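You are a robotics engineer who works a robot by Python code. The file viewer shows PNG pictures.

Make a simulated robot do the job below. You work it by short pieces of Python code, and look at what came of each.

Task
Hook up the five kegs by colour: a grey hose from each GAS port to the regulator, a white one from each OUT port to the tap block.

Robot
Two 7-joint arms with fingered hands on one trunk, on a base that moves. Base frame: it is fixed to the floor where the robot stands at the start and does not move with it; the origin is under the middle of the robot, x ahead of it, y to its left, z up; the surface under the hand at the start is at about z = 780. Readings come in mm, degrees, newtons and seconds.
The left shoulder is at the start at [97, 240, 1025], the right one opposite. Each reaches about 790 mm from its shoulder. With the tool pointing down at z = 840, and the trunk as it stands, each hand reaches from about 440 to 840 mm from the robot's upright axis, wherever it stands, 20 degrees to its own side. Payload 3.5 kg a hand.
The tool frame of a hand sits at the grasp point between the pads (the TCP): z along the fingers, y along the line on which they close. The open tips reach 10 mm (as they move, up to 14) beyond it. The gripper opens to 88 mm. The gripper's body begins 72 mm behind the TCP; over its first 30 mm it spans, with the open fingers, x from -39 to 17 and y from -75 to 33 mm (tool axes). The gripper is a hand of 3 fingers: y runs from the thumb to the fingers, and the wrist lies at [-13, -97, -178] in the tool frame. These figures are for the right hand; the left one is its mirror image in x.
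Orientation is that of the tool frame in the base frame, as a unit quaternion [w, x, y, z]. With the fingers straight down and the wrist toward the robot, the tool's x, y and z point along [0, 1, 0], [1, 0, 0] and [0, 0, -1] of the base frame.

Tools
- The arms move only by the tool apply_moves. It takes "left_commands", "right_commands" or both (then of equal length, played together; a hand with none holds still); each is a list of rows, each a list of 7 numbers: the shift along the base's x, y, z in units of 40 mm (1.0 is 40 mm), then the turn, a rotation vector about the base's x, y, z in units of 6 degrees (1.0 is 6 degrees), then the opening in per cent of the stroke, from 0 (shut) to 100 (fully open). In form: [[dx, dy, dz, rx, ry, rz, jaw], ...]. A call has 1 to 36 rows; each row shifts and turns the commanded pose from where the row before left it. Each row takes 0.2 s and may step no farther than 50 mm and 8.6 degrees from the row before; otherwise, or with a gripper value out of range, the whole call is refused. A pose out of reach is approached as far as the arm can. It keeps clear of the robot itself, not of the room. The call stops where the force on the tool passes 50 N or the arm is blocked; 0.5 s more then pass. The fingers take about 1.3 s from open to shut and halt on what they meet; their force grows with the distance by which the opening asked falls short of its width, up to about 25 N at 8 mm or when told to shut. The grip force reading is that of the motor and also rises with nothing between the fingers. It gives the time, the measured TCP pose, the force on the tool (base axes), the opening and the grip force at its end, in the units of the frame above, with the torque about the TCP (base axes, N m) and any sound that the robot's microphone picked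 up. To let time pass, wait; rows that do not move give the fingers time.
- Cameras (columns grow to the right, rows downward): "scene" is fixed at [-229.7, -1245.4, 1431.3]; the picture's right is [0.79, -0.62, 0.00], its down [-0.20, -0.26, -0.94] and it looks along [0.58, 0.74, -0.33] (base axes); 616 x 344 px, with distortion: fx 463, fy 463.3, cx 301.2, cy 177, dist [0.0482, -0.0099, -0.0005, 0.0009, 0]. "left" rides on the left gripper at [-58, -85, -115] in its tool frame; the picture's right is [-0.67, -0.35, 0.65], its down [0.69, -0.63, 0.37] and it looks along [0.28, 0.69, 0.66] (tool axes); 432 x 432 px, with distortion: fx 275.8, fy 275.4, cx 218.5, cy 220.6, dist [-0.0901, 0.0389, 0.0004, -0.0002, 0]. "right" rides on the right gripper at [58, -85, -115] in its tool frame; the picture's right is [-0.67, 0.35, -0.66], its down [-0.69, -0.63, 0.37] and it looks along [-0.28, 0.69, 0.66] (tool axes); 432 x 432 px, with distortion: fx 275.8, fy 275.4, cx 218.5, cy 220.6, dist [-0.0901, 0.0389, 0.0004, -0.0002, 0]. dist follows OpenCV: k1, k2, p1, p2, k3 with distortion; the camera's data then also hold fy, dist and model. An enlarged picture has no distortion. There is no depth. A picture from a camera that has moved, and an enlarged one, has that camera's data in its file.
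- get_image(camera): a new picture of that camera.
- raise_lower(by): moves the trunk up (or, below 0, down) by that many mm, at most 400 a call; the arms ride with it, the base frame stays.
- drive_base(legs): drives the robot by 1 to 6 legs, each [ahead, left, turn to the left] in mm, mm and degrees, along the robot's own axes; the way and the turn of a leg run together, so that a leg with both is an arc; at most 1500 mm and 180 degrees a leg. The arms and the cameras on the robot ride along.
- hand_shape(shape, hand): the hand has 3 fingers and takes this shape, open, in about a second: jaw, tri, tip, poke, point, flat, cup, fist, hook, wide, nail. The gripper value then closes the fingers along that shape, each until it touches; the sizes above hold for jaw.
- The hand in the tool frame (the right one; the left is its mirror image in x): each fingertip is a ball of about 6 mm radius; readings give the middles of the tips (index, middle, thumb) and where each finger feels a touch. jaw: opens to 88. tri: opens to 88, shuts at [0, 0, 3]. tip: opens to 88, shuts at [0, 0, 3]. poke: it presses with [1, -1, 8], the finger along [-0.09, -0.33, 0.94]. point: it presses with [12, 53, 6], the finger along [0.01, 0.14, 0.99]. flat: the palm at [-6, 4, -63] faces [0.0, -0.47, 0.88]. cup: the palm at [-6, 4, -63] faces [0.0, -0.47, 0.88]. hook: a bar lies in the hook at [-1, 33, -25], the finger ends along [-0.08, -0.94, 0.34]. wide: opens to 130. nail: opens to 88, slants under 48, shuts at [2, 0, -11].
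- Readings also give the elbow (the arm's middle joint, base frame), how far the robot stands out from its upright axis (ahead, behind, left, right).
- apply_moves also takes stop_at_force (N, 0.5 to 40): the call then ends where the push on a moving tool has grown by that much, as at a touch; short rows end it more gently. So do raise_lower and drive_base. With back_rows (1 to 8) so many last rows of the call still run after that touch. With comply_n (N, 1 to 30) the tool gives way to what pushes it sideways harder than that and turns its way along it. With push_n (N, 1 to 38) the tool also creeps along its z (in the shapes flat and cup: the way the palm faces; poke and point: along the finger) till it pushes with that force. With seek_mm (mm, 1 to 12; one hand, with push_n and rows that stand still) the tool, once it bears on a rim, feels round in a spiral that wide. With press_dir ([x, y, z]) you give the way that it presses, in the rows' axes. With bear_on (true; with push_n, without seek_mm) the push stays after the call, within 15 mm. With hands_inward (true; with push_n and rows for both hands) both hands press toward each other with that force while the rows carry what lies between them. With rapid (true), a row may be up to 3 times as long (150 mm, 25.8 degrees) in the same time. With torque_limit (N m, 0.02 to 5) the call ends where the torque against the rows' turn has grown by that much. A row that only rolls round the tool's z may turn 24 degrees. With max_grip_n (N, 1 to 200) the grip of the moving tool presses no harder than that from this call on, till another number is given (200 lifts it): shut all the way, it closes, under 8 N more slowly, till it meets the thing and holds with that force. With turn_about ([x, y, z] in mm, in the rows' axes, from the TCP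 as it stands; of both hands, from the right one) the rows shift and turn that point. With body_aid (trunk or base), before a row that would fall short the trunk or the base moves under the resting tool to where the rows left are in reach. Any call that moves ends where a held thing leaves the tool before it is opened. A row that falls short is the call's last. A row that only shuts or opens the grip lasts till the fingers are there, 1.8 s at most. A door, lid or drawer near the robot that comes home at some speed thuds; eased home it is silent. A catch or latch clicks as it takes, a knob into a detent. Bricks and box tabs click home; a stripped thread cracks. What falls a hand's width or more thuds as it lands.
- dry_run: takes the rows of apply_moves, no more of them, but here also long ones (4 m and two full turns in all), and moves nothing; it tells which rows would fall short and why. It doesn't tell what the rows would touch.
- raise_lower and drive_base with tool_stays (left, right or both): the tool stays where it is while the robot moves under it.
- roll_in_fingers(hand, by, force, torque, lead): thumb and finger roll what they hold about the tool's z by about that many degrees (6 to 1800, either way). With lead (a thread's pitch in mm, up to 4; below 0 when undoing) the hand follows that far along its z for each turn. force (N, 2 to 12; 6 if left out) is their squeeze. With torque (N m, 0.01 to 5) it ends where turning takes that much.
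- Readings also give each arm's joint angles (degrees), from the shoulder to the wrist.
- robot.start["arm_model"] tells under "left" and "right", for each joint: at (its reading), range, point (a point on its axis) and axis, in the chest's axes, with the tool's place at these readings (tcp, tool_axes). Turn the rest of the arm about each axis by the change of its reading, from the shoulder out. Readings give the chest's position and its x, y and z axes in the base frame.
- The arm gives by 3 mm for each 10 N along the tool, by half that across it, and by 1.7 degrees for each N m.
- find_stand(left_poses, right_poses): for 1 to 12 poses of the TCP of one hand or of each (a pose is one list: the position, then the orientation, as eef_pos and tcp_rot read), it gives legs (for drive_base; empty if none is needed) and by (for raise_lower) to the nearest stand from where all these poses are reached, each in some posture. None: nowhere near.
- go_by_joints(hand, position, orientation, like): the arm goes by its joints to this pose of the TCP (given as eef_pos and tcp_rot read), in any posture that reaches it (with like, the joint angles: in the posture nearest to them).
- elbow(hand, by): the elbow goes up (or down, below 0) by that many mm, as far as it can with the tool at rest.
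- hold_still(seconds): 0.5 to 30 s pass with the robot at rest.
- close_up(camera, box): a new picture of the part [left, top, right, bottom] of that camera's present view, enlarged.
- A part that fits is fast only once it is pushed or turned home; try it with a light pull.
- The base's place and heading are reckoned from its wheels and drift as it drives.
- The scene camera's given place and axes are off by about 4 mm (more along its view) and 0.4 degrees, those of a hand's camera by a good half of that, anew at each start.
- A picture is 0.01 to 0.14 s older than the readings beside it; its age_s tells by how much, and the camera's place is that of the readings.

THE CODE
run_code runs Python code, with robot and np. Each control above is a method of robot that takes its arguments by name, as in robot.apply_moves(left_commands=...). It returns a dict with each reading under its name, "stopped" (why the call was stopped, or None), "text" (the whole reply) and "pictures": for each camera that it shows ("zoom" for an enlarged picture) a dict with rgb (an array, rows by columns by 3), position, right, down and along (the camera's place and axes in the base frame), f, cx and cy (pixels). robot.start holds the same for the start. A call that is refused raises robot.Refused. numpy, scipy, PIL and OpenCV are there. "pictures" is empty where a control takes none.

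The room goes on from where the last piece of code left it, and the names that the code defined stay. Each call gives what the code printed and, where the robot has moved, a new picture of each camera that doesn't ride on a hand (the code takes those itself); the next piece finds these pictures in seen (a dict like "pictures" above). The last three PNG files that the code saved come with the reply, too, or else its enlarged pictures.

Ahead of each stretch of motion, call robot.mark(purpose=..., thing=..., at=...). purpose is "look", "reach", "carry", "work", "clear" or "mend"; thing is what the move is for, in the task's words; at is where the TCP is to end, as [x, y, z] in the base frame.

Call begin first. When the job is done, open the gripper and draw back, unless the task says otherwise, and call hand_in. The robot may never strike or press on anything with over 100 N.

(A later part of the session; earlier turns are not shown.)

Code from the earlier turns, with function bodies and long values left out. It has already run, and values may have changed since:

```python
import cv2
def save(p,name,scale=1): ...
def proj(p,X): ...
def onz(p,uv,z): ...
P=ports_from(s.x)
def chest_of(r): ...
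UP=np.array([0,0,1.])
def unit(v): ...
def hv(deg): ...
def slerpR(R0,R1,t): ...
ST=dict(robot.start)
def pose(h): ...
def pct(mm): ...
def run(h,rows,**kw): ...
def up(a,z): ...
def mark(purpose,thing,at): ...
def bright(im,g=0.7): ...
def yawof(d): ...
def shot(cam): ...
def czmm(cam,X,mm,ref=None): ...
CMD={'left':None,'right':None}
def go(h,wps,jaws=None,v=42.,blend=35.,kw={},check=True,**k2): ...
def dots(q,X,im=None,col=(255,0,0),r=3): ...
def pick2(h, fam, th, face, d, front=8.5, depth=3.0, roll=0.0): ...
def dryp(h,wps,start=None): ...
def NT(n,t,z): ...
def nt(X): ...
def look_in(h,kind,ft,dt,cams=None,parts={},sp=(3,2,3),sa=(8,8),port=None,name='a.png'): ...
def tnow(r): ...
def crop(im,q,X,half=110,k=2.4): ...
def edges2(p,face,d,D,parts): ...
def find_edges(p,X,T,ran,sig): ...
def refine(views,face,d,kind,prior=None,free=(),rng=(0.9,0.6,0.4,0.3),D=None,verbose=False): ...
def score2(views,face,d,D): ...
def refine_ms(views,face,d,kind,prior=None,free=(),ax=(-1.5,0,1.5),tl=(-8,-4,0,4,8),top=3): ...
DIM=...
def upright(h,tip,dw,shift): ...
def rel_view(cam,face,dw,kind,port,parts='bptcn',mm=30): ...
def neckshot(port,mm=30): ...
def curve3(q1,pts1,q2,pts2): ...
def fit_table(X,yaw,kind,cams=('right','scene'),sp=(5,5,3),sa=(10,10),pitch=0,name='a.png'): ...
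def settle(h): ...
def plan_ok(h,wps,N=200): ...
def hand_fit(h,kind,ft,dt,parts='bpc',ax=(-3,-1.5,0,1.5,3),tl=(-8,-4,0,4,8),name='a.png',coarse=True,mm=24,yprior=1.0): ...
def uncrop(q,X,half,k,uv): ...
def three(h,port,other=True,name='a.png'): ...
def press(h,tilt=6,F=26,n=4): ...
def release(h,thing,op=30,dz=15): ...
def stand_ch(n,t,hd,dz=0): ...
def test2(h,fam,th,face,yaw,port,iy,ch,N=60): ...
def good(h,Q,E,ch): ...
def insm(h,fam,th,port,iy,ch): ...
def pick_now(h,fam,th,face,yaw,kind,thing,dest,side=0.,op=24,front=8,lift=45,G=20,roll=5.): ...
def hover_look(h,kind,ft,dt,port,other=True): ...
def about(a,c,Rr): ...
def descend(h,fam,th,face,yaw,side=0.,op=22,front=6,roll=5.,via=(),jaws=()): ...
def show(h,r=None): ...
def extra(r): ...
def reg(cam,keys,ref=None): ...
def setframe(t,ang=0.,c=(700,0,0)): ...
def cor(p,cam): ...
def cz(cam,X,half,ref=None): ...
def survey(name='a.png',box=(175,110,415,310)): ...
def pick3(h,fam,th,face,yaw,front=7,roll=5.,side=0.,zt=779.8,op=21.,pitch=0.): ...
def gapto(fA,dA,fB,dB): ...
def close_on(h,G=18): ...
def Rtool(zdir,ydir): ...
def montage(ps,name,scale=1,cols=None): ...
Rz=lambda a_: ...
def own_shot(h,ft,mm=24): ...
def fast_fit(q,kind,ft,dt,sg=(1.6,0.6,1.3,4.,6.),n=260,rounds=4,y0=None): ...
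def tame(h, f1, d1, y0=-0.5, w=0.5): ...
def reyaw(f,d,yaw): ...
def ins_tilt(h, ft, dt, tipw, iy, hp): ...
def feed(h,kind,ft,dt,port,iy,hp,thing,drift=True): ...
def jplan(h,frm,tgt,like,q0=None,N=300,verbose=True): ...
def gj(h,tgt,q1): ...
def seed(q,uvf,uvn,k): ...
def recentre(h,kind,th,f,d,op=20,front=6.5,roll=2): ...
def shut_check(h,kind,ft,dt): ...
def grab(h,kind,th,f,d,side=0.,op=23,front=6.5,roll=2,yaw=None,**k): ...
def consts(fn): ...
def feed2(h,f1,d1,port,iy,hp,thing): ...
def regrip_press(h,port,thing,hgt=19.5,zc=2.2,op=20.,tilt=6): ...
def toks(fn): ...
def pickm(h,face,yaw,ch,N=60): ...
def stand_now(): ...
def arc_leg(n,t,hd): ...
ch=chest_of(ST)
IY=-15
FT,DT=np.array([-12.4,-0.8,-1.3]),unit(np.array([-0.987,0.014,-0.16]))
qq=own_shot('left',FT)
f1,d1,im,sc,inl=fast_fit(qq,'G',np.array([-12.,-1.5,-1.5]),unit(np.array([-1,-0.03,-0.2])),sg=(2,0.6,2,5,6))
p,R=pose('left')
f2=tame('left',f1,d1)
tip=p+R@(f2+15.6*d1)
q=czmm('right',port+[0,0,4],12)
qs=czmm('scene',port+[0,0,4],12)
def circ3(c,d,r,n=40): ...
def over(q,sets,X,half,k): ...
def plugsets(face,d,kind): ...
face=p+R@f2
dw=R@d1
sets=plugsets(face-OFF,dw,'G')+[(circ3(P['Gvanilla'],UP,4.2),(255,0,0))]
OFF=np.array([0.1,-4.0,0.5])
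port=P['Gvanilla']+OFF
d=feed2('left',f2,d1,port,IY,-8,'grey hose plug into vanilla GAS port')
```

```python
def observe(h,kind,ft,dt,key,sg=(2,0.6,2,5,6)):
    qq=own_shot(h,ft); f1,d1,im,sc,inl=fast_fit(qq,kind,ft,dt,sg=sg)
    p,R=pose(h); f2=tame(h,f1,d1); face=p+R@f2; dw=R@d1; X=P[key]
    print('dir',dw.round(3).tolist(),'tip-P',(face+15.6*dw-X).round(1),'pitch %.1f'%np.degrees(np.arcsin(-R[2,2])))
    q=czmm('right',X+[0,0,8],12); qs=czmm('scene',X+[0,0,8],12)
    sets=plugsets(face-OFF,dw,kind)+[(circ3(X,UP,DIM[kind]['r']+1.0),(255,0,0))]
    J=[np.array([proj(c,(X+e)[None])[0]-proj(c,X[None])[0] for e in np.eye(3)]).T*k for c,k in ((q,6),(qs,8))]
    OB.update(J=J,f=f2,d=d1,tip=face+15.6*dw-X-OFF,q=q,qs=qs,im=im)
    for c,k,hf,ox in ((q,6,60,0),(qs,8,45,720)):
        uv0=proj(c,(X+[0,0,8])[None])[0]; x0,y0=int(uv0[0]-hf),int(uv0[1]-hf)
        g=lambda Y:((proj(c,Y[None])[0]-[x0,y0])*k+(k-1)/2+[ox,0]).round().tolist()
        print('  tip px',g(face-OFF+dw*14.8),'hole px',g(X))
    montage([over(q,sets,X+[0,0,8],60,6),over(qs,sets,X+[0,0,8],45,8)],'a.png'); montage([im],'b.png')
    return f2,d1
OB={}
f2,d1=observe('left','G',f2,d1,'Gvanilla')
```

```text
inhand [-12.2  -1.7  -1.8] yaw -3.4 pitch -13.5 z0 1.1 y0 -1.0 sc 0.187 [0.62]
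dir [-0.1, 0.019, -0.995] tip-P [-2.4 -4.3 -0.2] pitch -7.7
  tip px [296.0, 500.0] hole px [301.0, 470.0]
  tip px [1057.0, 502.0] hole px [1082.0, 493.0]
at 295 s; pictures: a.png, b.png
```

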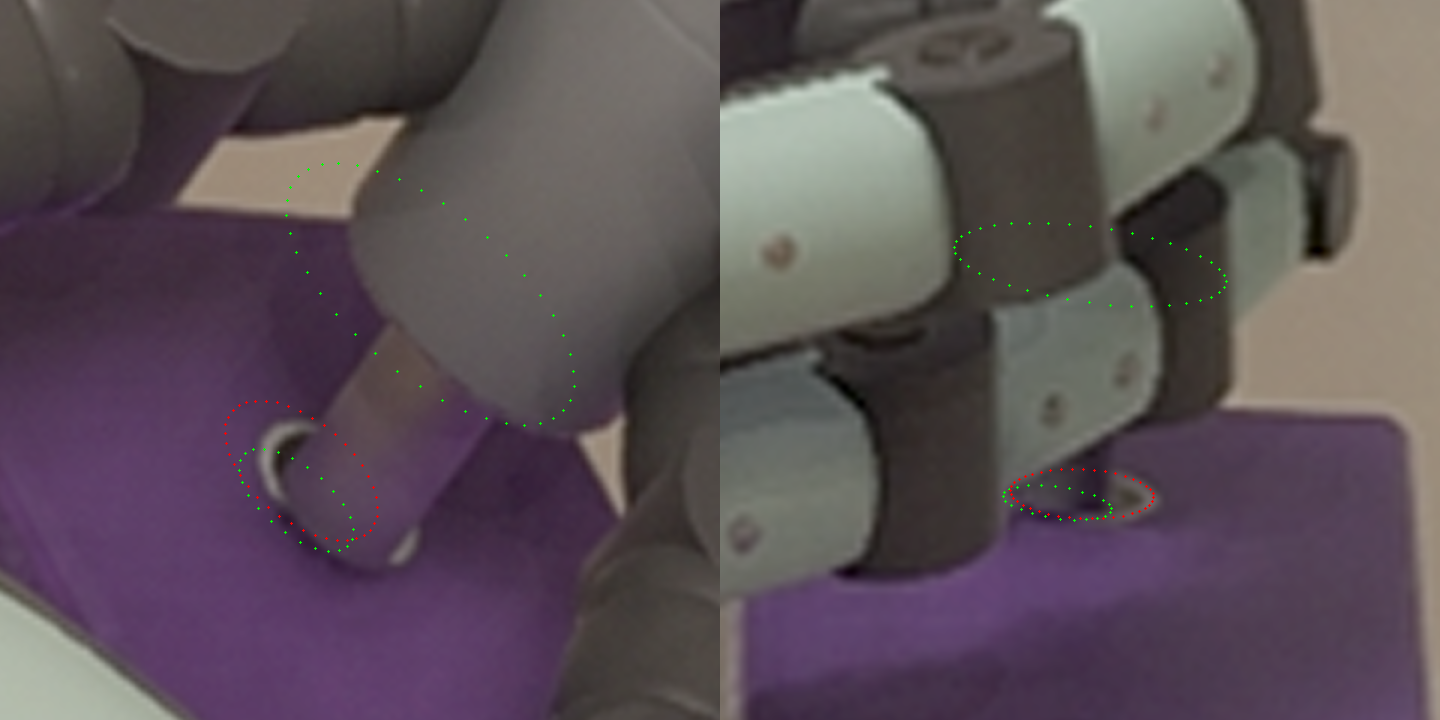

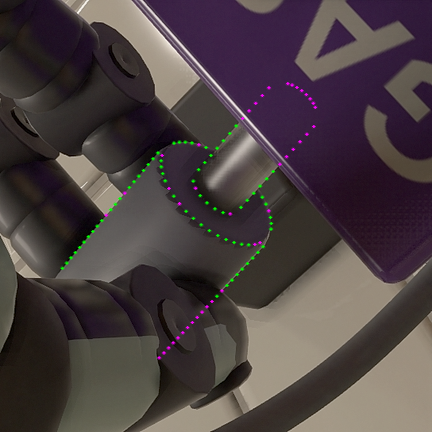

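```python
z0=pose('left')[0][2]
rows=[[0,0,2.5/40,0,0,0,0],[3.0/40,0.3/40,0,0,0,0,0],[0,0,-2/40,0,0,0,0],[0,0,-3/40,0,0,0,0],[-0.7/40,0,-3/40,0,0,0,0],[-0.7/40,0,-3/40,0,0,0,0],[0,0,-3/40,0,0,0,0]]
r=run('left',rows,stop_at_force=6); CMD['left']=None
d=z0-pose('left')[0][2]; print('depth',d)
if d>7:
    sn=press('left',tilt=12); print('snap',sn)
    if sn: release('left','grey hose plug in vanilla GAS')
three('left',port)
```

```text
t 297.1 stopped in row 6 (left hand): the force on the tool changed by as much as was asked; the commanded pose now lies on the row's line, as far along as the tool got l p [667.7, -388.3, 1001.1] F [0.2, 1.8, 0.5] w 8.8 gf 16.4 q [114, 73, -98, 100, -34, -36, 64] ez 1067
   | left_touch: [[-4.6, 7.5, 4.1], [9.1, 7.3, 5.1], [-0.9, -8.1, 2.5]]
depth 1.0
at 298 s; pictures: scene, a.png
```

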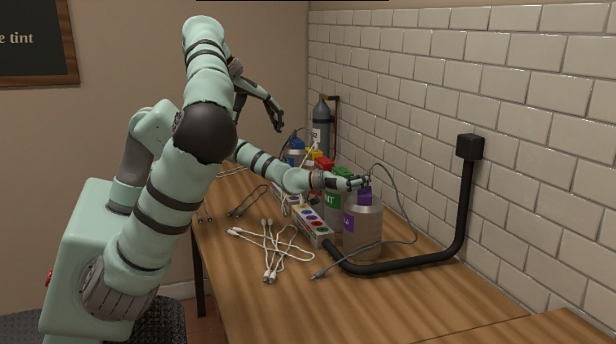

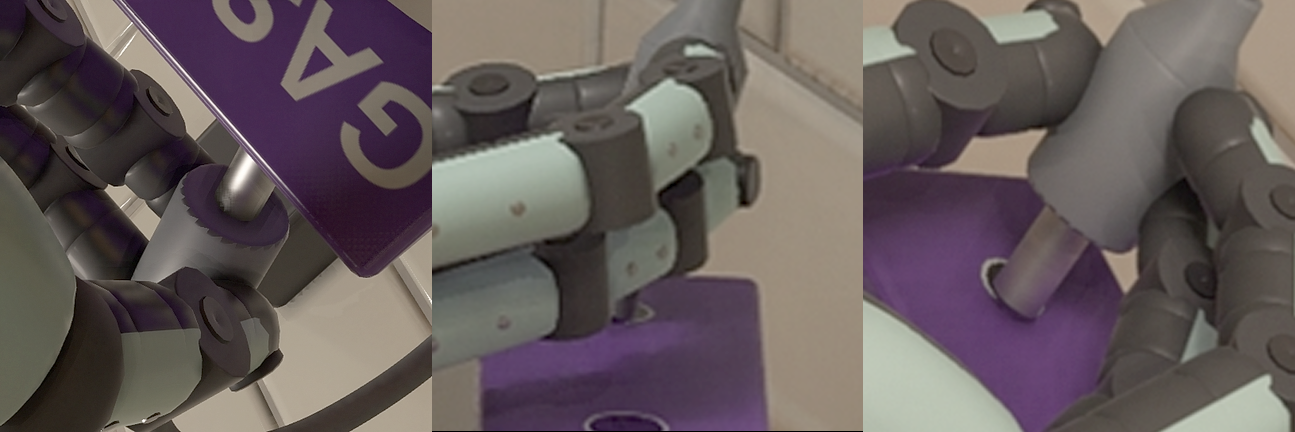

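```python
f2,d1=observe('left','G',np.array([-11.5,-1,-4.]),unit(np.array([-1,0,-0.42])),'Gvanilla',sg=(2,0.6,2,5,7))
```

```text
inhand [-12.2   1.5  -0.8] yaw -0.5 pitch -24.8 z0 4.8 y0 1.6 sc 0.205 [0.66]
dir [-0.296, 0.026, -0.955] tip-P [-3.5 -4.4 -1.3] pitch -7.8
  tip px [280.0, 523.0] hole px [298.0, 467.0]
  tip px [1046.0, 524.0] hole px [1082.0, 493.0]
at 298 s; pictures: a.png, b.png
```

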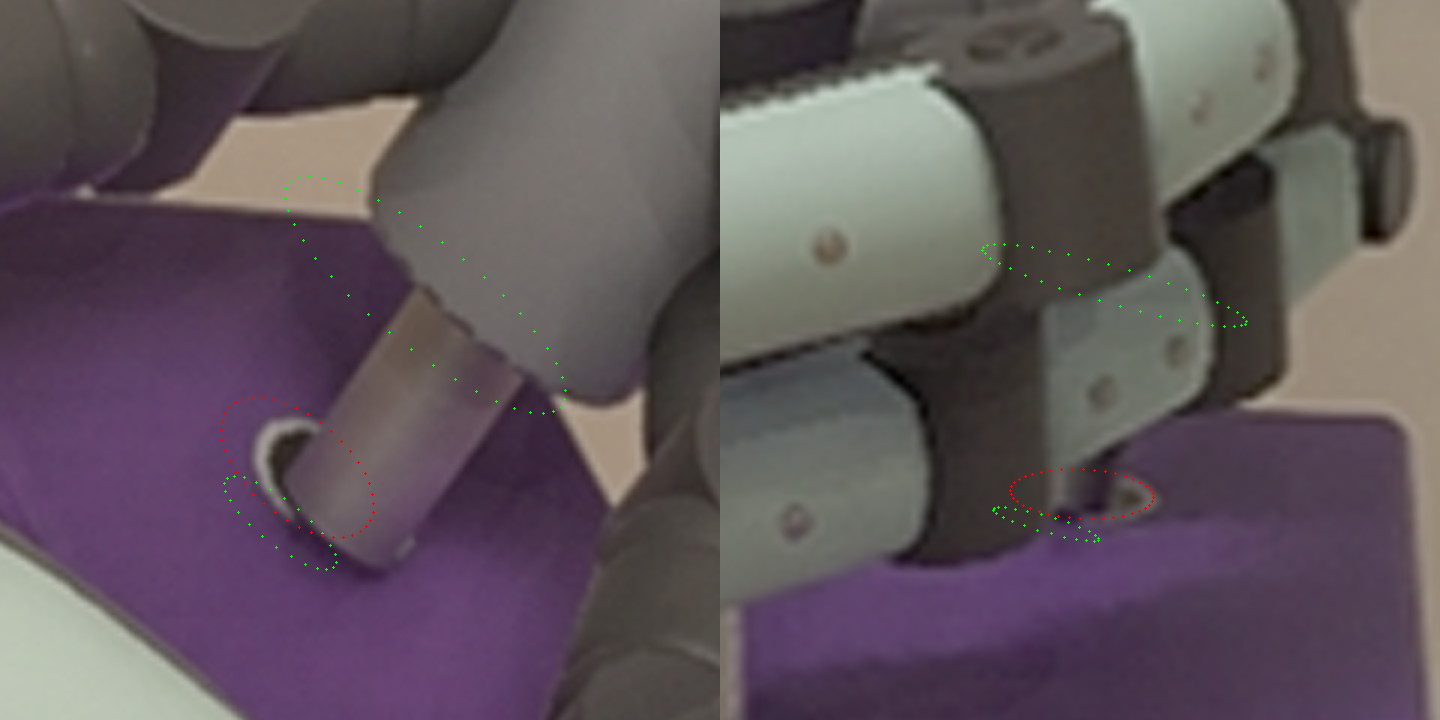

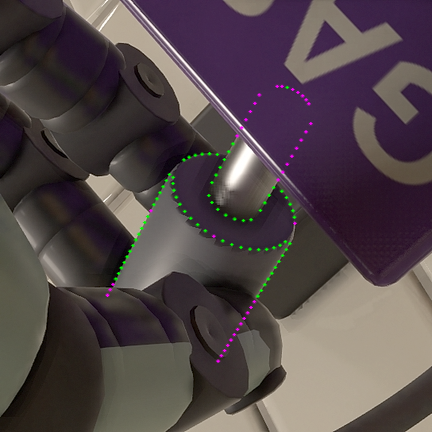

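```python
z0=pose('left')[0][2]
r=run('left',[[0,0,5/40,0,0,0,0],[0,0,0,0,0,0,0],[4.0/40,0.6/40,0,0,0,0,0],[0,0,0,0,0,0,0],[0,0,-3.5/40,0,0,0,0]]); CMD['left']=None
r=run('left',[[0,0,-1/40,0,0,0,0],[0,0,0,0,0,0,0]],push_n=3,press_dir=[0,0,-1]); CMD['left']=None
q1=czmm('right',P['Gvanilla']+[0,0,8],12)
print('sunk',z0-pose('left')[0][2])
p,R=pose('left'); ax=unit(np.cross(UP,R[:,2]))
rows=[[-8.2/4/40,0.7/4/40,0,*(ax*8/4/6).tolist(),0]]*4+[[0,0,0,0,0,0,0]]
r=run('left',rows,push_n=4,press_dir=[0,0,-1],max_grip_n=11); CMD['left']=None
print('sunk',z0-pose('left')[0][2])
three('left',port); montage([over(q1,[],P['Gvanilla']+[0,0,8],60,4)],'b.png')
```

```text
t 299.0  l p [672.2, -387.3, 1003.9] F [0.2, -0.7, -0.3] w 8.4 gf 15.6 q [114, 73, -97, 100, -34, -35, 64] ez 1066
   | left_touch: [[-5.3, 7.2, 4.3], [8.0, 7.8, 5.9], [-1.0, -7.8, 2.4]]
t 299.7  l p [672.0, -387.7, 1000.4] F [0.3, 0.6, -1.4] w 8.4 gf 16.5 q [113, 73, -97, 100, -35, -35, 64] ez 1062
   | left_touch: [[-5.5, 6.8, 4.1], [7.7, 7.2, 5.7], [-0.9, -8.1, 2.0]]
sunk 0.7000000000000455
t 300.9  l p [663.7, -388.7, 999.7] F [3.4, -1.7, 5.4] w 8.2 gf 11.0 q [119, 74, -102, 102, -23, -30, 59] ez 1082
   | left_touch: [[-4.8, 5.9, 3.2], [8.6, 6.8, 4.8], [1.4, -8.0, 2.7]]
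sunk 1.3999999999999773
at 301 s; pictures: scene, a.png, b.png
```

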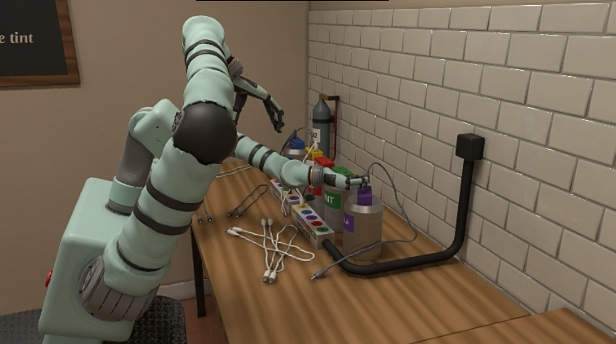

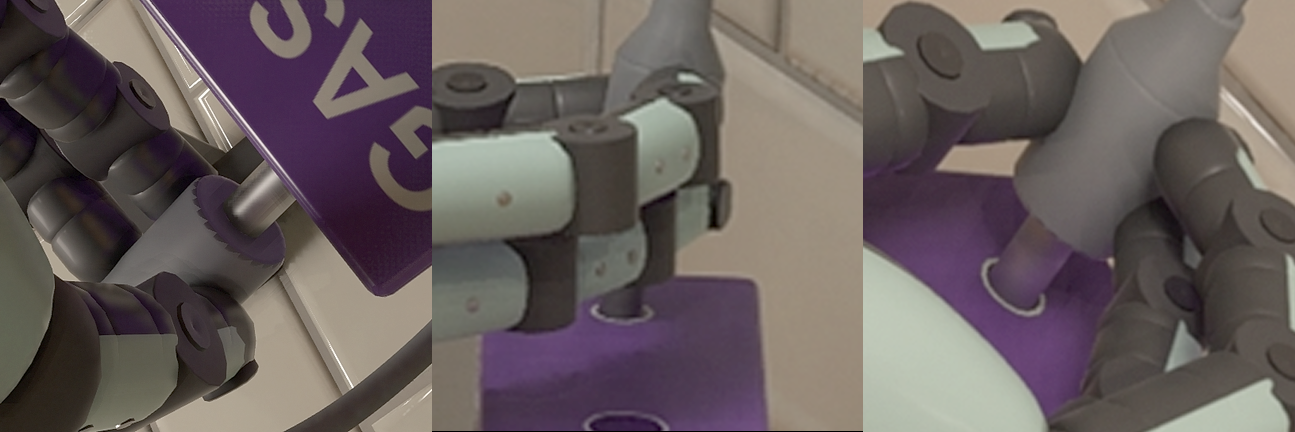

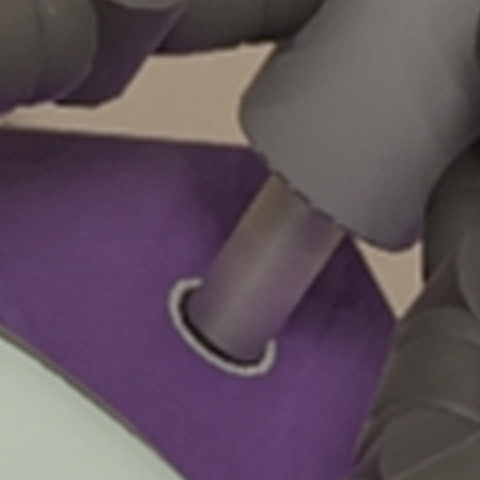

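```python
def lean(h,kind,ft,dt,sg=(2,0.6,2,5,7)):
    qq=own_shot(h,ft); f1,d1,im,sc,inl=fast_fit(qq,kind,ft,dt,sg=sg); p,R=pose(h); f2=tame(h,f1,d1); dw=R@d1
    OB.update(im=im); print('dir',dw.round(3).tolist()); return f2,d1,dw
f2,d1,dw=lean('left','G',np.array([-12.,-0.5,0.5]),unit(np.array([-1,0,-0.15])))
sh=np.r_[dw[:2],0]*25; print(sh)
if np.linalg.norm(sh)<6:
    rows=[[*(sh/2/40).tolist(),0,0,0,0]]*2+[[0,0,-2/40,0,0,0,0]]*3
    r=run('left',rows,push_n=7,press_dir=[0,0,-1],max_grip_n=14); CMD['left']=None
    print('sunk',z0-pose('left')[0][2])
three('left',port); montage([OB['im']],'b.png')
```

```text
inhand [-10.6  -2.    4.8] yaw -3.1 pitch -9.5 z0 6.6 y0 -1.4 sc 0.184 [0.63]
dir [-0.159, 0.037, -0.987]
[-4.   0.9  0. ]
t 302.4 stopped in row 5 (left hand): the held thing left the tool; the commanded pose is now the measured one l p [659.7, -384.6, 993.9] F [-0.2, -0.6, 0.1] w 0.0 gf 5.8 q [119, 74, -102, 103, -22, -31, 58] ez 1085
sunk 7.2000000000000455
at 302 s; pictures: scene, a.png, b.png
```

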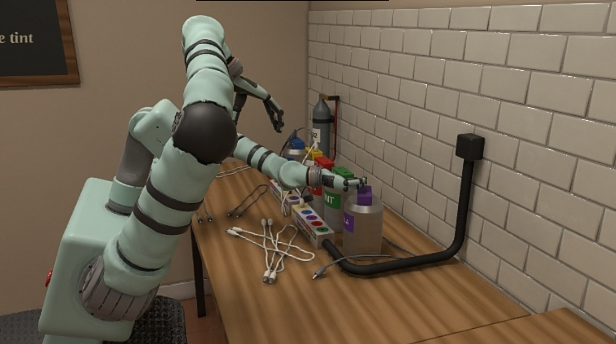

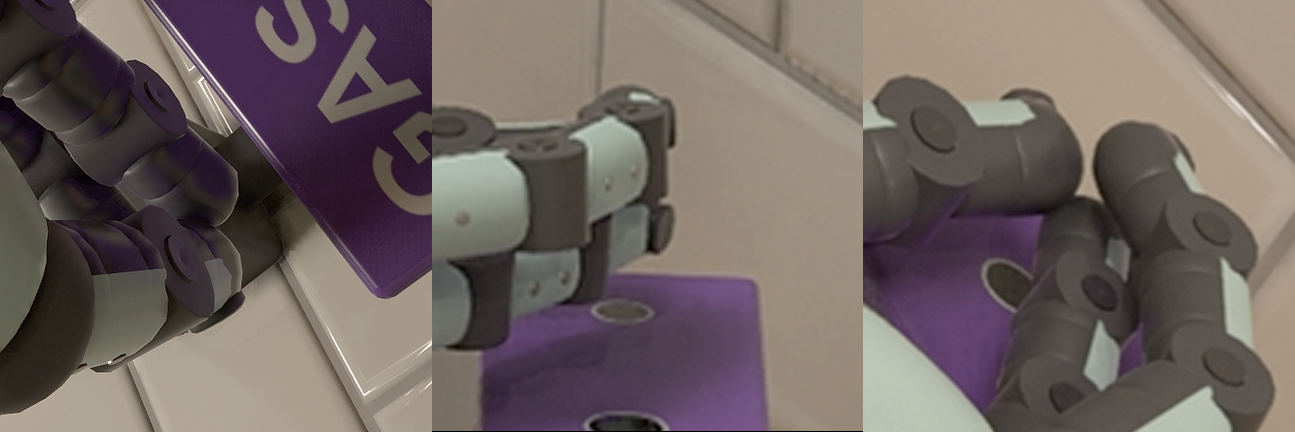

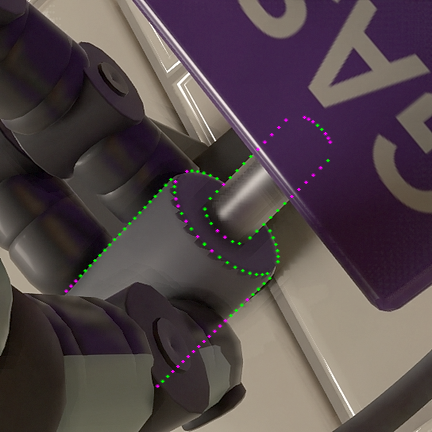

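```python
print(r['text'][:300]); 
save(czmm('scene',NT(720,-250,820),260),'a.png',2)
save(shot('right'),'b.png',2)
save(shot('left'),'c.png',2)
```

```text
t: 302.4
left_eef_pos: [659.7, -384.6, 993.9]
left_tcp_rot: [0.116, 0.705, -0.072, 0.696]
left_force: [-0.2, -0.6, 0.1]
left_ft_torque: [-0.04, 0.03, -0.02]
left_grip_width: 0.0
left_grip_force: 5.8
left_shape: jaw
left_fingertips: [[-6.1, 2.9, 3.8], [8.8, 5.6, 2.7], [0.9, -4.6, 3.0]]
left_joint ang
at 302 s; pictures: a.png, b.png, c.png
```

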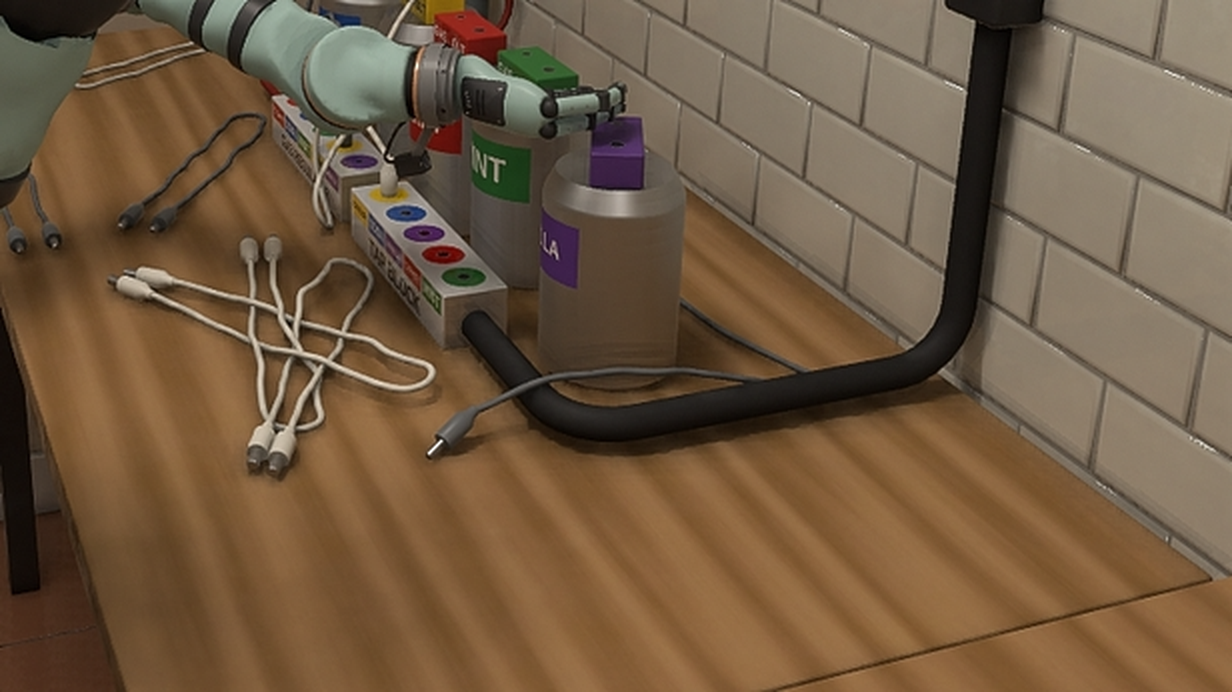

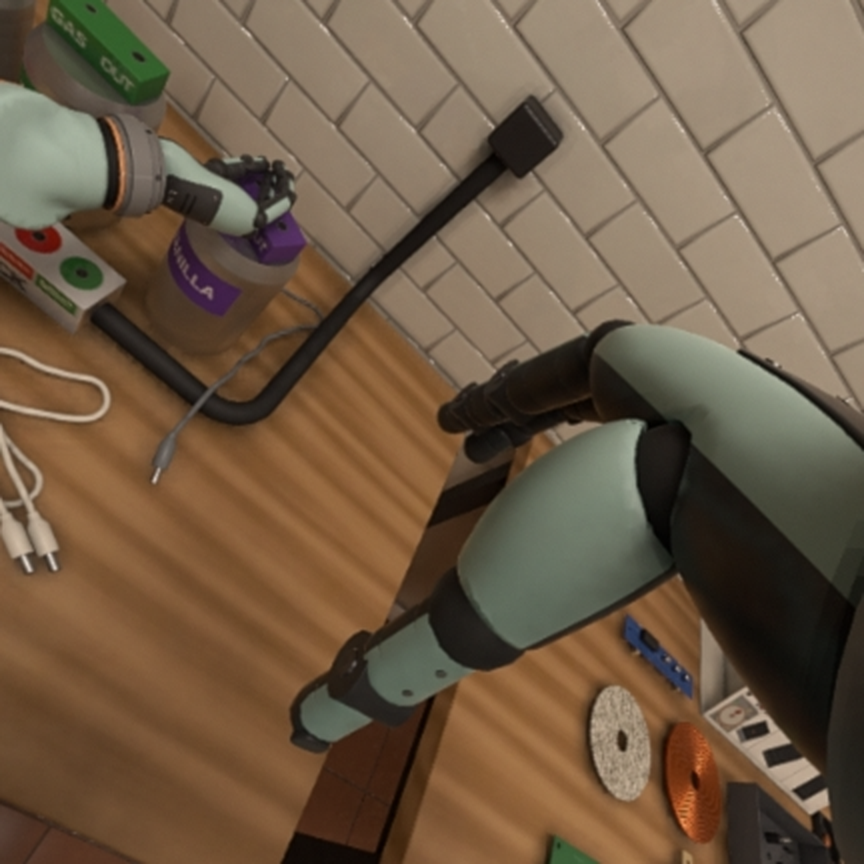

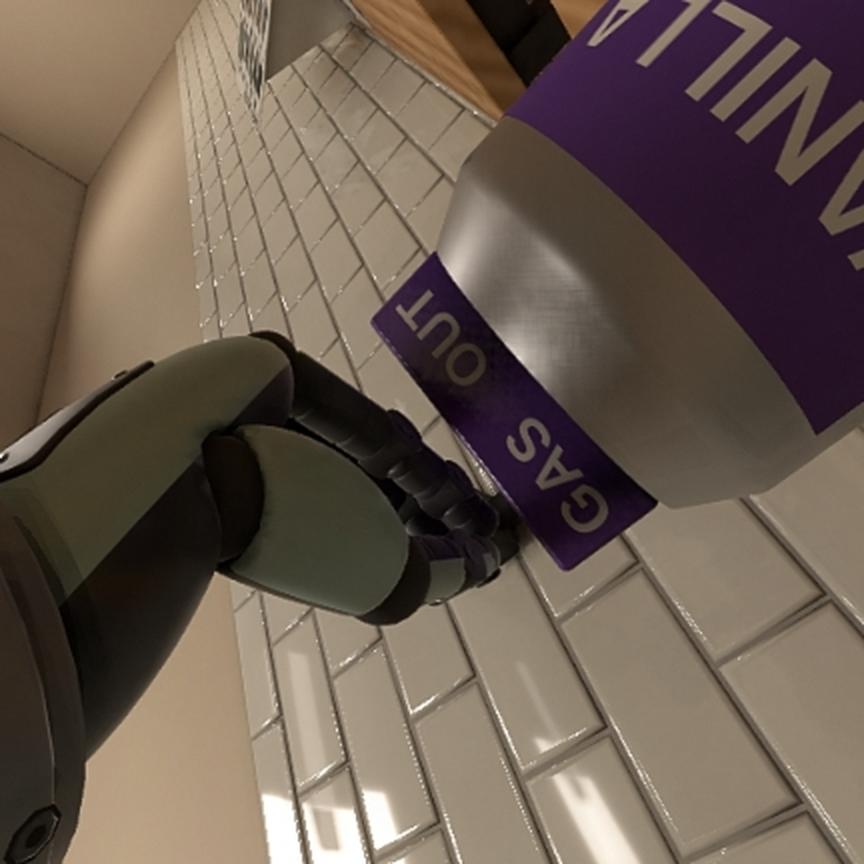

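```python
q=czmm('scene',NT(720,-250,820),260)
X=onz(q,(443/2,439/2),792); print(X,nt(X))
f,d,ims=fit_table(X,165,'G',cams=('right','scene'),sp=(6,6,4),sa=(15,12),pitch=-18)
print(toks(pick2)[:1500])
```

```text
[ 457.6 -428.   792. ] [ 570.2 -259.8  792. ]
plug [ 456.6 -429.   790.6] nt [ 569.6 -261.   790.6] yaw -176.0 pitch -23.5 sc 0.48
grip_axes + NULL h, fam th CALL UNPACK_SEQUENCE dt, et unit + NULL d CALL d unit + NULL UP d, d UP @ * - CALL e R_from + NULL dt, et d, e CALL R R Rot from_rotvec + NULL|self dt np radians + NULL|self roll CALL * CALL as_matrix + NULL|self CALL @ R tips_shut + NULL h CALL T np array + NULL|self 0 0 depth BUILD_LIST CALL c, c dt, T c - dt @ max + NULL|self CALL front + * + ft np asarray + NULL|self face float CALL R, ft @ - R BUILD_TUPLE ft, dt BUILD_TUPLE RETURN_VALUE
at 302 s; pictures: a.png
```

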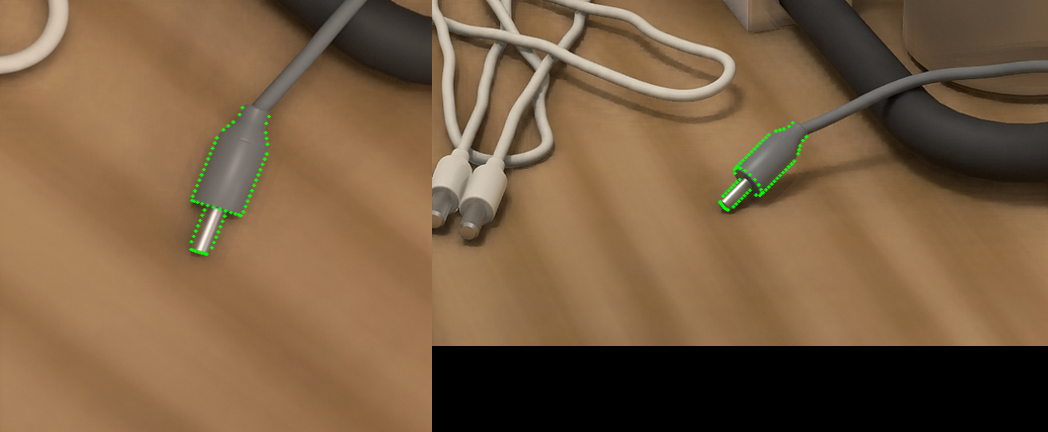

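```python
a,ft,dt=pick2('left','B',4,f,d,front=6.8,depth=2.3,roll=0); print(a,ft,dt)
s=pose('left'); pre=(a[0]-a[1][:,2]*42,a[1])
wps=[(s[0]-hv(IY)*60+UP*6,s[1]),(NT(590,-215,940),slerpR(s[1],a[1],0.55)),pre]
pth=plan_ok('left',wps)
portR=P['Rvanilla']+OFF
for iy in (-10,0,10):
    b,tau=ins_tilt('left',ft,dt,portR+[0,0,10],iy,7)
    c,_=ins_tilt('left',ft,dt,NT(440,130,1000),15,15)
    w2=[a,up(a,50),(NT(480,-130,930),slerpR(a[1],c[1],0.55)),c,(NT(560,175,900),b[1]),b,up(b,-26)]
    print(iy,tau,dryp('left',wps+w2))
```

```text
(array([ 466.7, -428.3,  797.5]), array([[ 0.9,  0.1,  0.3],
       [ 0.1, -1. ,  0. ],
       [ 0.3,  0. , -0.9]])) [-11.8   0.    3.1] [-1.   0.   0.1]
chain 16.00696865673092 [  76.   43.  -37.  115.   85. -100.   32.  407.  -79.  881.]
v 42 30 left hand would fall short: row 16, 17, 18, 19, 20, 21, 22, 23 (row 16: joint 4 at its end (1 is at the shoulder); short by 37.0 mm and 6.0 degrees; another posture of the arm reaches the last pose; with body_aid the robot looks for a place from which the rows are in reach)
left fingertips at the last pose, as now bent (base frame): [[678.0, -46.0, 838.0], [679.0, -48.0, 853.0], [680.0, -38.0, 844
-10 2.999999999999999 False
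v 42 30 left hand would fall short: row 16, 17, 18, 19, 20, 21, 22, 23 (row 16: joint 4 at its end (1 is at the shoulder); short by 37.0 mm and 6.0 degrees; another posture of the arm reaches the last pose; with body_aid the robot looks for a place from which the rows are in reach)
left fingertips at the last pose, as now bent (base frame): [[679.0, -46.0, 838.0], [680.0, -47.0, 853.0], [679.0, -37.0, 844
0 2.999999999999999 False
v 42 30 left hand would fall short: row 16, 17, 18, 19, 20, 21, 22, 23 (row 16: joint 4 at its end (1 is at the shoulder); short by 37.0 mm and 6.0 degrees; another posture of the arm reaches the last pose; with body_aid the robot looks for a place from which the rows are in reach)
left fingertips at the last pose, as now bent (base frame): [[680.0, -46.0, 837.0], [681.0, -46.0, 852.0], [678.0, -37.0, 843
10 2.999999999999999 False
at 302 s; pictures: scene
```

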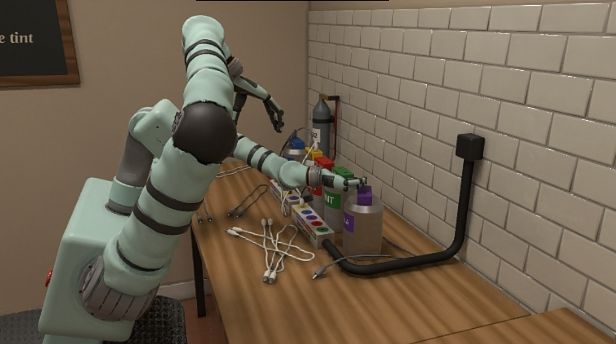

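```python
from scipy.spatial.transform import Rotation as Rot
a,ft,dt=pick2('left','B',6,f,d,front=6.8,depth=2.0,roll=0); print(ft,dt)
s=pose('left'); pre=(a[0]-a[1][:,2]*42,a[1])
wps=[(s[0]-hv(IY)*60+UP*6,s[1]),(NT(590,-215,940),slerpR(s[1],a[1],0.55)),pre]
def hor(yaw_t,pitch,roll):
    R0=ins_tilt('left',np.array([-12,0,3.]),np.array([-1.,0,0]),np.zeros(3),yaw_t-18.6,0)[0][1]
    ax=unit(np.cross(UP,R0[:,2])); R1=Rot.from_rotvec(ax*np.radians(pitch)).as_matrix()@R0
    return Rot.from_rotvec(R1[:,2]*np.radians(roll)).as_matrix()@R1
port=P['Gvanilla']+OFF
b,tau=ins_tilt('left',ft,dt,port+[0,0,8],IY,-6)
L1=[up(a,60),(NT(630,-290,1000),hor(-15,30,25)),(NT(690,-300,1150),hor(-20,5,40)),(NT(690,-310,1320),hor(-25,-15,40))]
L2=[(NT(590,-380,1320),hor(-35,-15,40)),(NT(590,-380,1180),hor(-35,-5,35)),(NT(660,-260,1060),hor(-10,0,20)),b]
print(dryp('left',wps+[a])); print(dryp('left',wps+[a]+L1+L2))
pth=plan_ok('left',wps+[a]+L1+L2)
print(nt(pose('right')[0]))
```

```text
[-11.8   0.    3.2] [-1.   0.   0.1]
v 42 12 every row is in reach
left fingertips at the last pose, as now bent (base frame): [[462.0, -433.0, 793.0], [476.0, -433.0, 798.0], [467.0, -424.0, 796.0]]
True
v 51 36 every row is in reach
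left fingertips at the last pose, as now bent (base frame): [[666.0, -394.0, 1005.0], [666.0, -395.0, 1021.0], [668.0, -385.0, 1012.0]]
True
chain 16.36832612001207 [ 71.  45. -14.  98.  60. -53. -58. 400. -50. 873.]
[ 402.7 -318.3 1206.2]
at 302 s; pictures: scene
```

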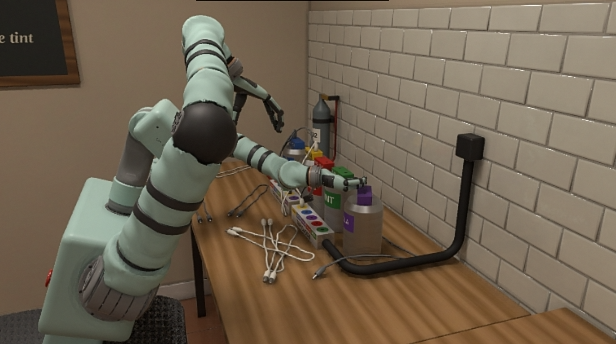

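```python
CMD['left']=None
mark('mend','grey hose for the vanilla keg, by its other plug',a[0])
r=go('left',wps,jaws=[pct(15),pct(27),pct(27)])
f,d,ims=fit_table(f+[0,-3,0],yawof(d),'G',cams=('left',),sp=(3,3,0.5),sa=(5,4),pitch=-23.5)
```

```text
t 306.1  l p [454.8, -427.8, 838.2] F [0.0, -0.3, 0.2] w 24.7 gf 0.0 q [143, 57, -123, 116, 79, -28, 41] ez 1164
   err [0.5 1.4 0.9] ang 0.30 rows 13
plug [ 459.  -430.3  789.3] nt [ 572.3 -261.5  789.3] yaw -173.5 pitch -27.3 sc 0.46
at 306 s; pictures: scene, a.png
```

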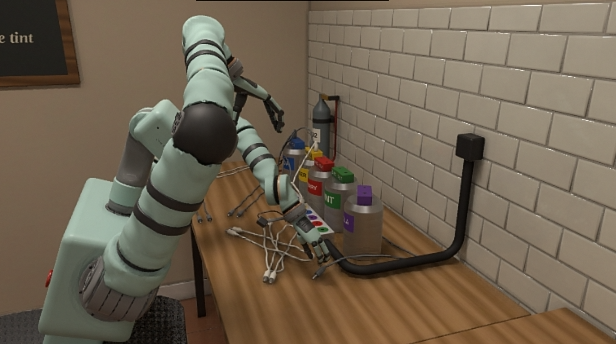

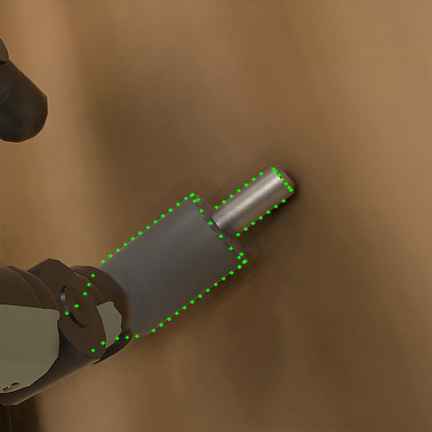

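```python
f,d,ims=fit_table(np.array([458.6,-430.8,788.8]),-175.5,'G',cams=('left',),sp=(1.5,1.5,0.2),sa=(1.5,0.8),pitch=-24,name='b.png')
a,ft,dt=pick2('left','B',6,f,d,front=7.0,depth=1.8,roll=0); a=(a[0]+a[1][:,1]*0.7,a[1])
r=go('left',[(a[0]-a[1][:,2]*10,a[1]),a],v=22,jaws=[pct(24),pct(24)],blend=8)
p,R=pose('left'); print('in tool',R.T@(f-p))
e=a[0]-p
if np.linalg.norm(e)>1.0: run('left',[[*(e*0.8/40).tolist(),0,0,0,pct(24)]]); CMD['left']=None
p,R=pose('left'); ft0=R.T@(f-p); print('in tool',ft0)
r=run('left',[[0,0,0,0,0,0,0]],max_grip_n=7); CMD['left']=None
qq=own_shot('left',ft); f1,d1,im,sc,inl=fast_fit(qq,'G',np.array([ft0[0],-0.5,ft0[2]]),dt,sg=(2.2,0.6,1.3,4,4)); montage([im],'a.png')
FT,DT=tame('left',f1,d1),d1
```

```text
plug [ 459.4 -430.6  788.7] nt [ 572.8 -261.6  788.7] yaw -175.1 pitch -24.5 sc 0.47
t 307.4  l p [469.0, -429.6, 796.7] F [-0.3, -0.2, 0.3] w 24.0 gf 0.1 q [135, 55, -120, 113, 68, -30, 48] ez 1130
   err [-0.9  0.8  1.3] ang 0.24 rows 4
in tool [-11.6   0.2   4.6]
t 307.9  l p [468.3, -431.7, 795.8] F [-0.1, -0.6, 0.0] w 24.0 gf 0.1 q [134, 55, -120, 113, 67, -30, 48] ez 1131
in tool [-10.5  -1.8   4. ]
t 309.0  l p [468.3, -431.7, 795.9] F [0.5, 0.4, -0.6] w 10.5 gf 7.1 q [134, 55, -120, 113, 67, -30, 48] ez 1131
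   | left_touch: [[-5.7, 6.7, 2.4], [8.9, 7.4, 0.6], [-0.5, -8.4, 2.0]]
inhand [-13.7  -0.9   2.5] yaw -0.5 pitch 7.4 z0 0.7 y0 -0.8 sc 0.231 [0.8]
at 309 s; pictures: scene, b.png, a.png
```

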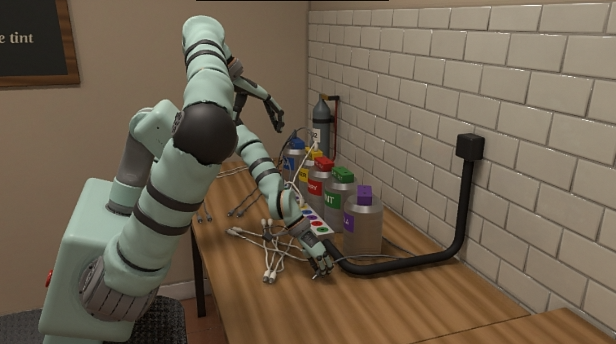

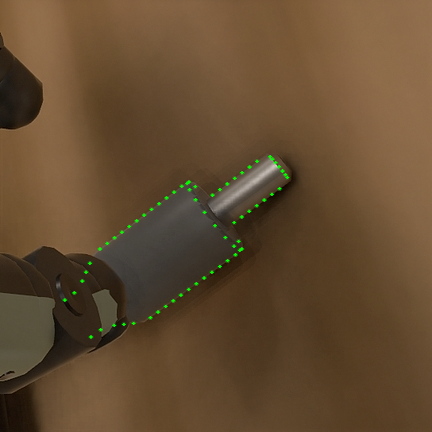

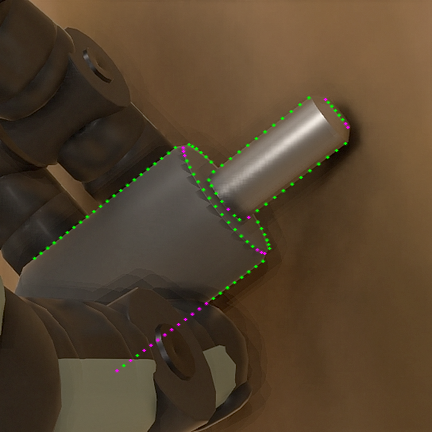

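```python
s=pose('left')
L1=[up(s,60),(NT(630,-290,1000),hor(-15,30,25)),(NT(690,-300,1150),hor(-20,5,40)),(NT(680,-315,1320),hor(-25,-15,40))]
mark('mend','grey hose for the vanilla keg: lift its fallen end out',L1[-1][0])
r=go('left',L1,v=36,kw=dict(max_grip_n=16))
f2,d1,dw=lean('left','G',FT,DT); montage([OB['im']],'a.png')
```

```text
t 313.9 stopped in row 23 (left hand): the held thing left the tool; the commanded pose is now the measured one l p [555.5, -508.8, 1240.5] F [0.1, 0.3, -0.1] w 0.1 gf 10.4 q [141, 57, -79, 75, 122, -47, -105] ez 1172
   | heard: thud, thud
   err [ 11.5   6.6 -79.5] ang 9.35 rows 24
inhand [-13.    1.6  -0.1] yaw 7.0 pitch 0.3 z0 -0.1 y0 -0.0 sc 0.055 [0.19]
dir [0.426, 0.347, -0.835]
at 314 s; pictures: scene, a.png
```

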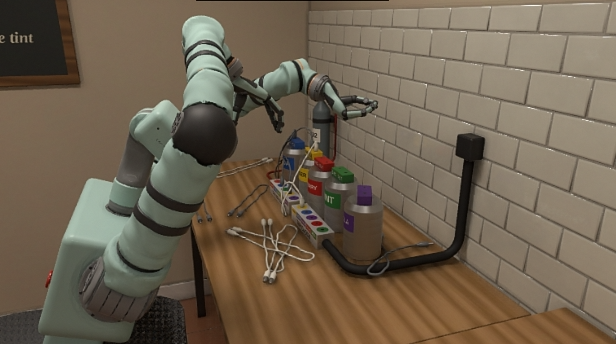

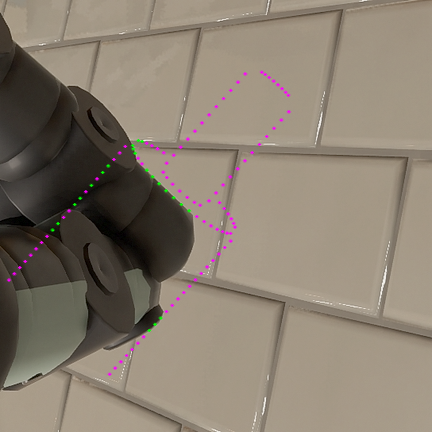

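```python
print(r['text'][:200]); 
save(czmm('scene',NT(760,-250,820),200),'a.png',2)
save(czmm('right',NT(760,-250,800),230),'b.png',2)
save(shot('left'),'c.png',2)
```

```text
t: 313.9
left_eef_pos: [555.5, -508.8, 1240.5]
left_tcp_rot: [0.009, 0.509, -0.435, 0.743]
left_force: [0.1, 0.3, -0.1]
left_ft_torque: [-0.01, -0.02, -0.02]
left_grip_width: 0.1
left_grip_force: 10.4
at 314 s; pictures: a.png, b.png, c.png
```

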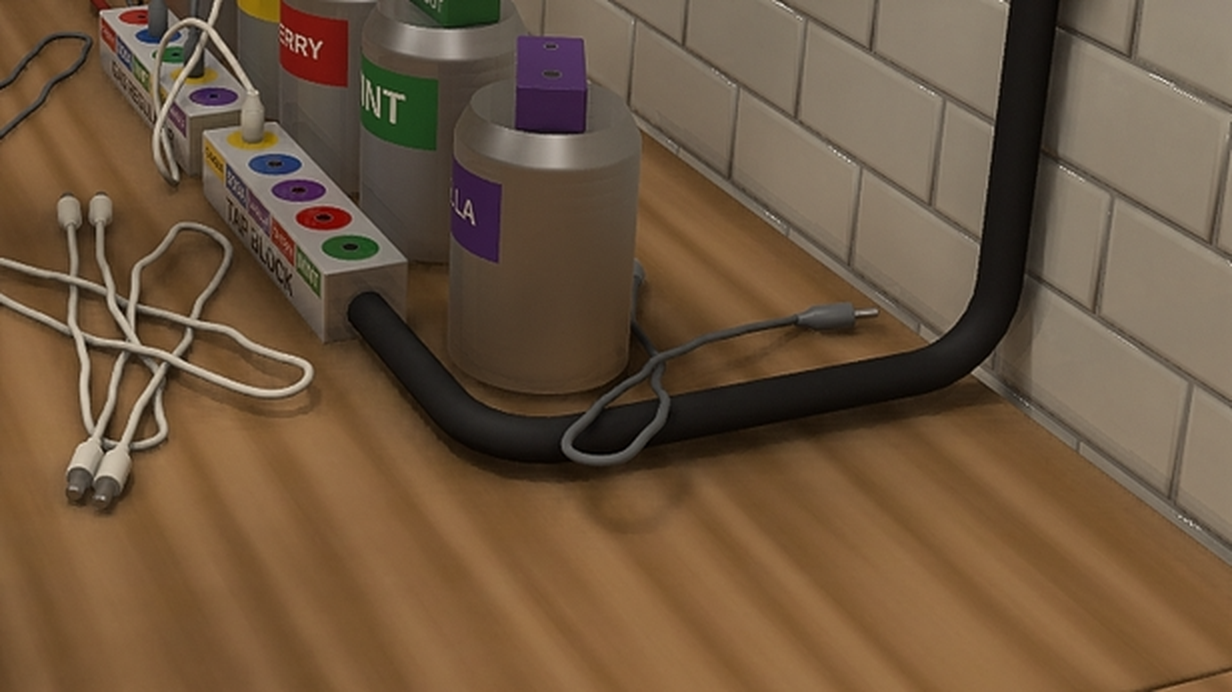

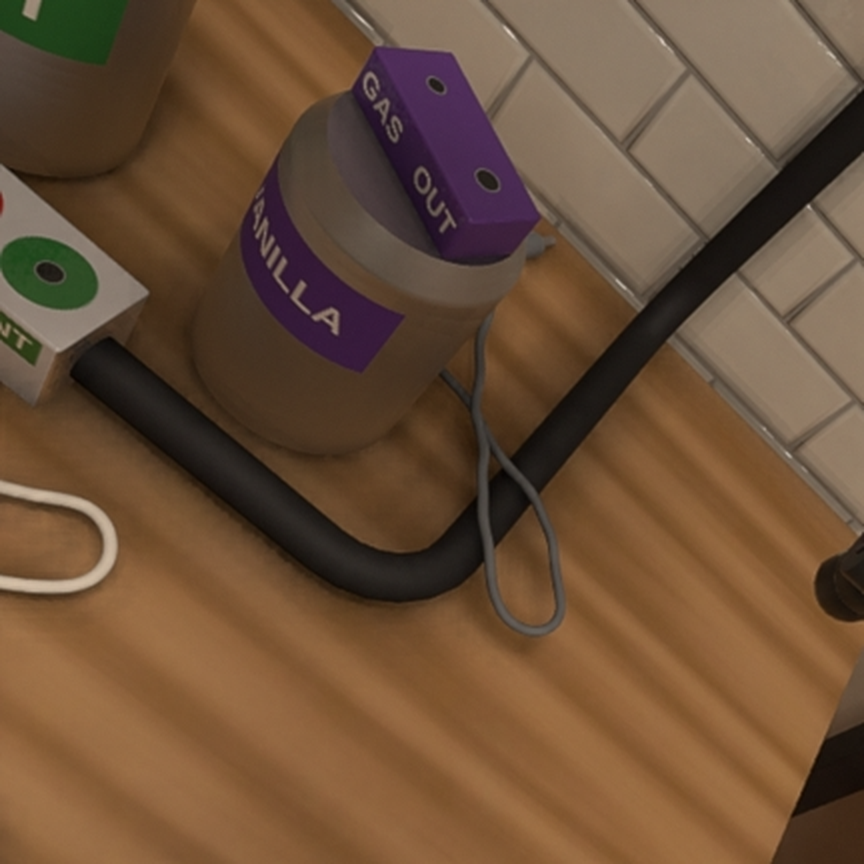

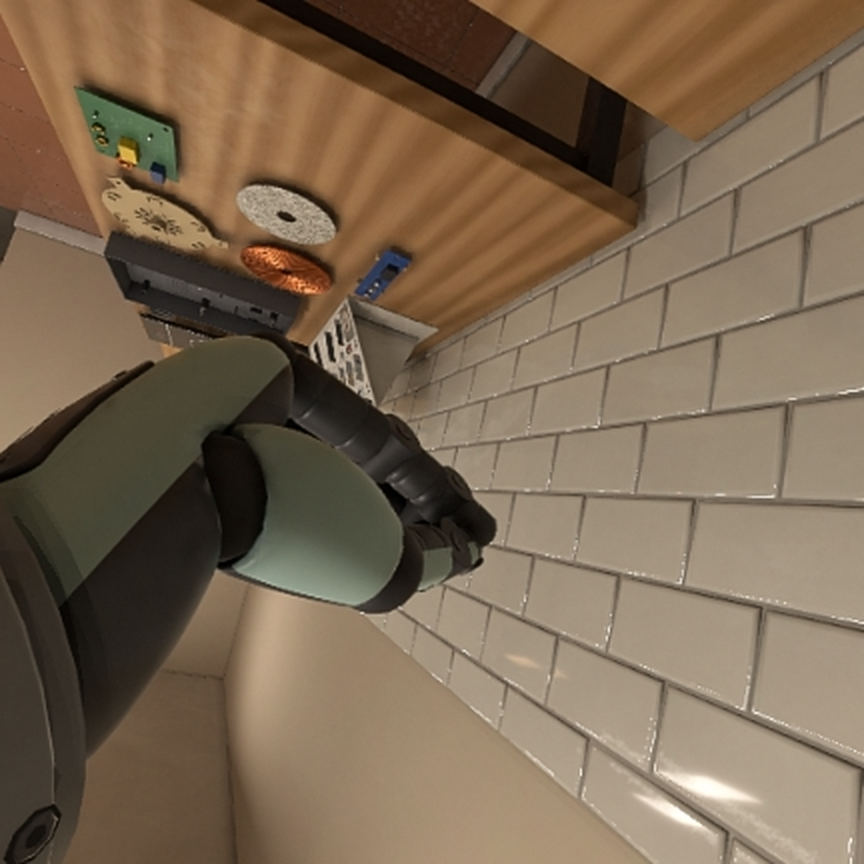

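```python
qs=czmm('scene',NT(760,-250,820),200); qr=czmm('right',NT(760,-250,800),230)
ps=np.array([(655,362),(625,384),(595,410),(570,435),(566,450),(580,460),(605,461),(630,453),(652,430),(666,405),(657,380)])/2
pr=np.array([(478,410),(484,470),(486,530),(490,585),(505,618),(530,632),(552,625),(559,590),(552,540),(535,500),(500,460)])/2
C=curve3(qs,ps,qr,pr)
print(np.array([nt(c[:3]) for c in np.asarray(C)]).round() if not isinstance(C,tuple) else C)
ch=chest_of(ST)
print('yaw     ',*[f'{y:4d}' for y in range(-180,180,30)])
for n,t in [(480,-300),(540,-300),(600,-320),(540,-380),(600,-400),(540,-450),(620,-460)]:
    X=NT(n,t,788); print(n,t,*[f'{pickm("left",X[:2],y-18.6,ch,40):4d}' for y in range(-180,180,30)])
# table's right edge
q=shot('right'); print([nt(onz(q,(u/2,v/2),779.8)).round() for u,v in [(430,515),(283,858)]])
```

```text
Traceback (most recent call last):
  File "code171", line 5, in <module>
    print(np.array([nt(c[:3]) for c in np.asarray(C)]).round() if not isinstance(C,tuple) else C)
                                       ~~~~~~~~~~^^^
ValueError: setting an array element with a sequence. The requested array has an inhomogeneous shape after 1 dimensions. The detected shape was (11,) + inhomogeneous part.
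at 314 s; pictures: 1007_zoom.png, 1009_zoom.png
```

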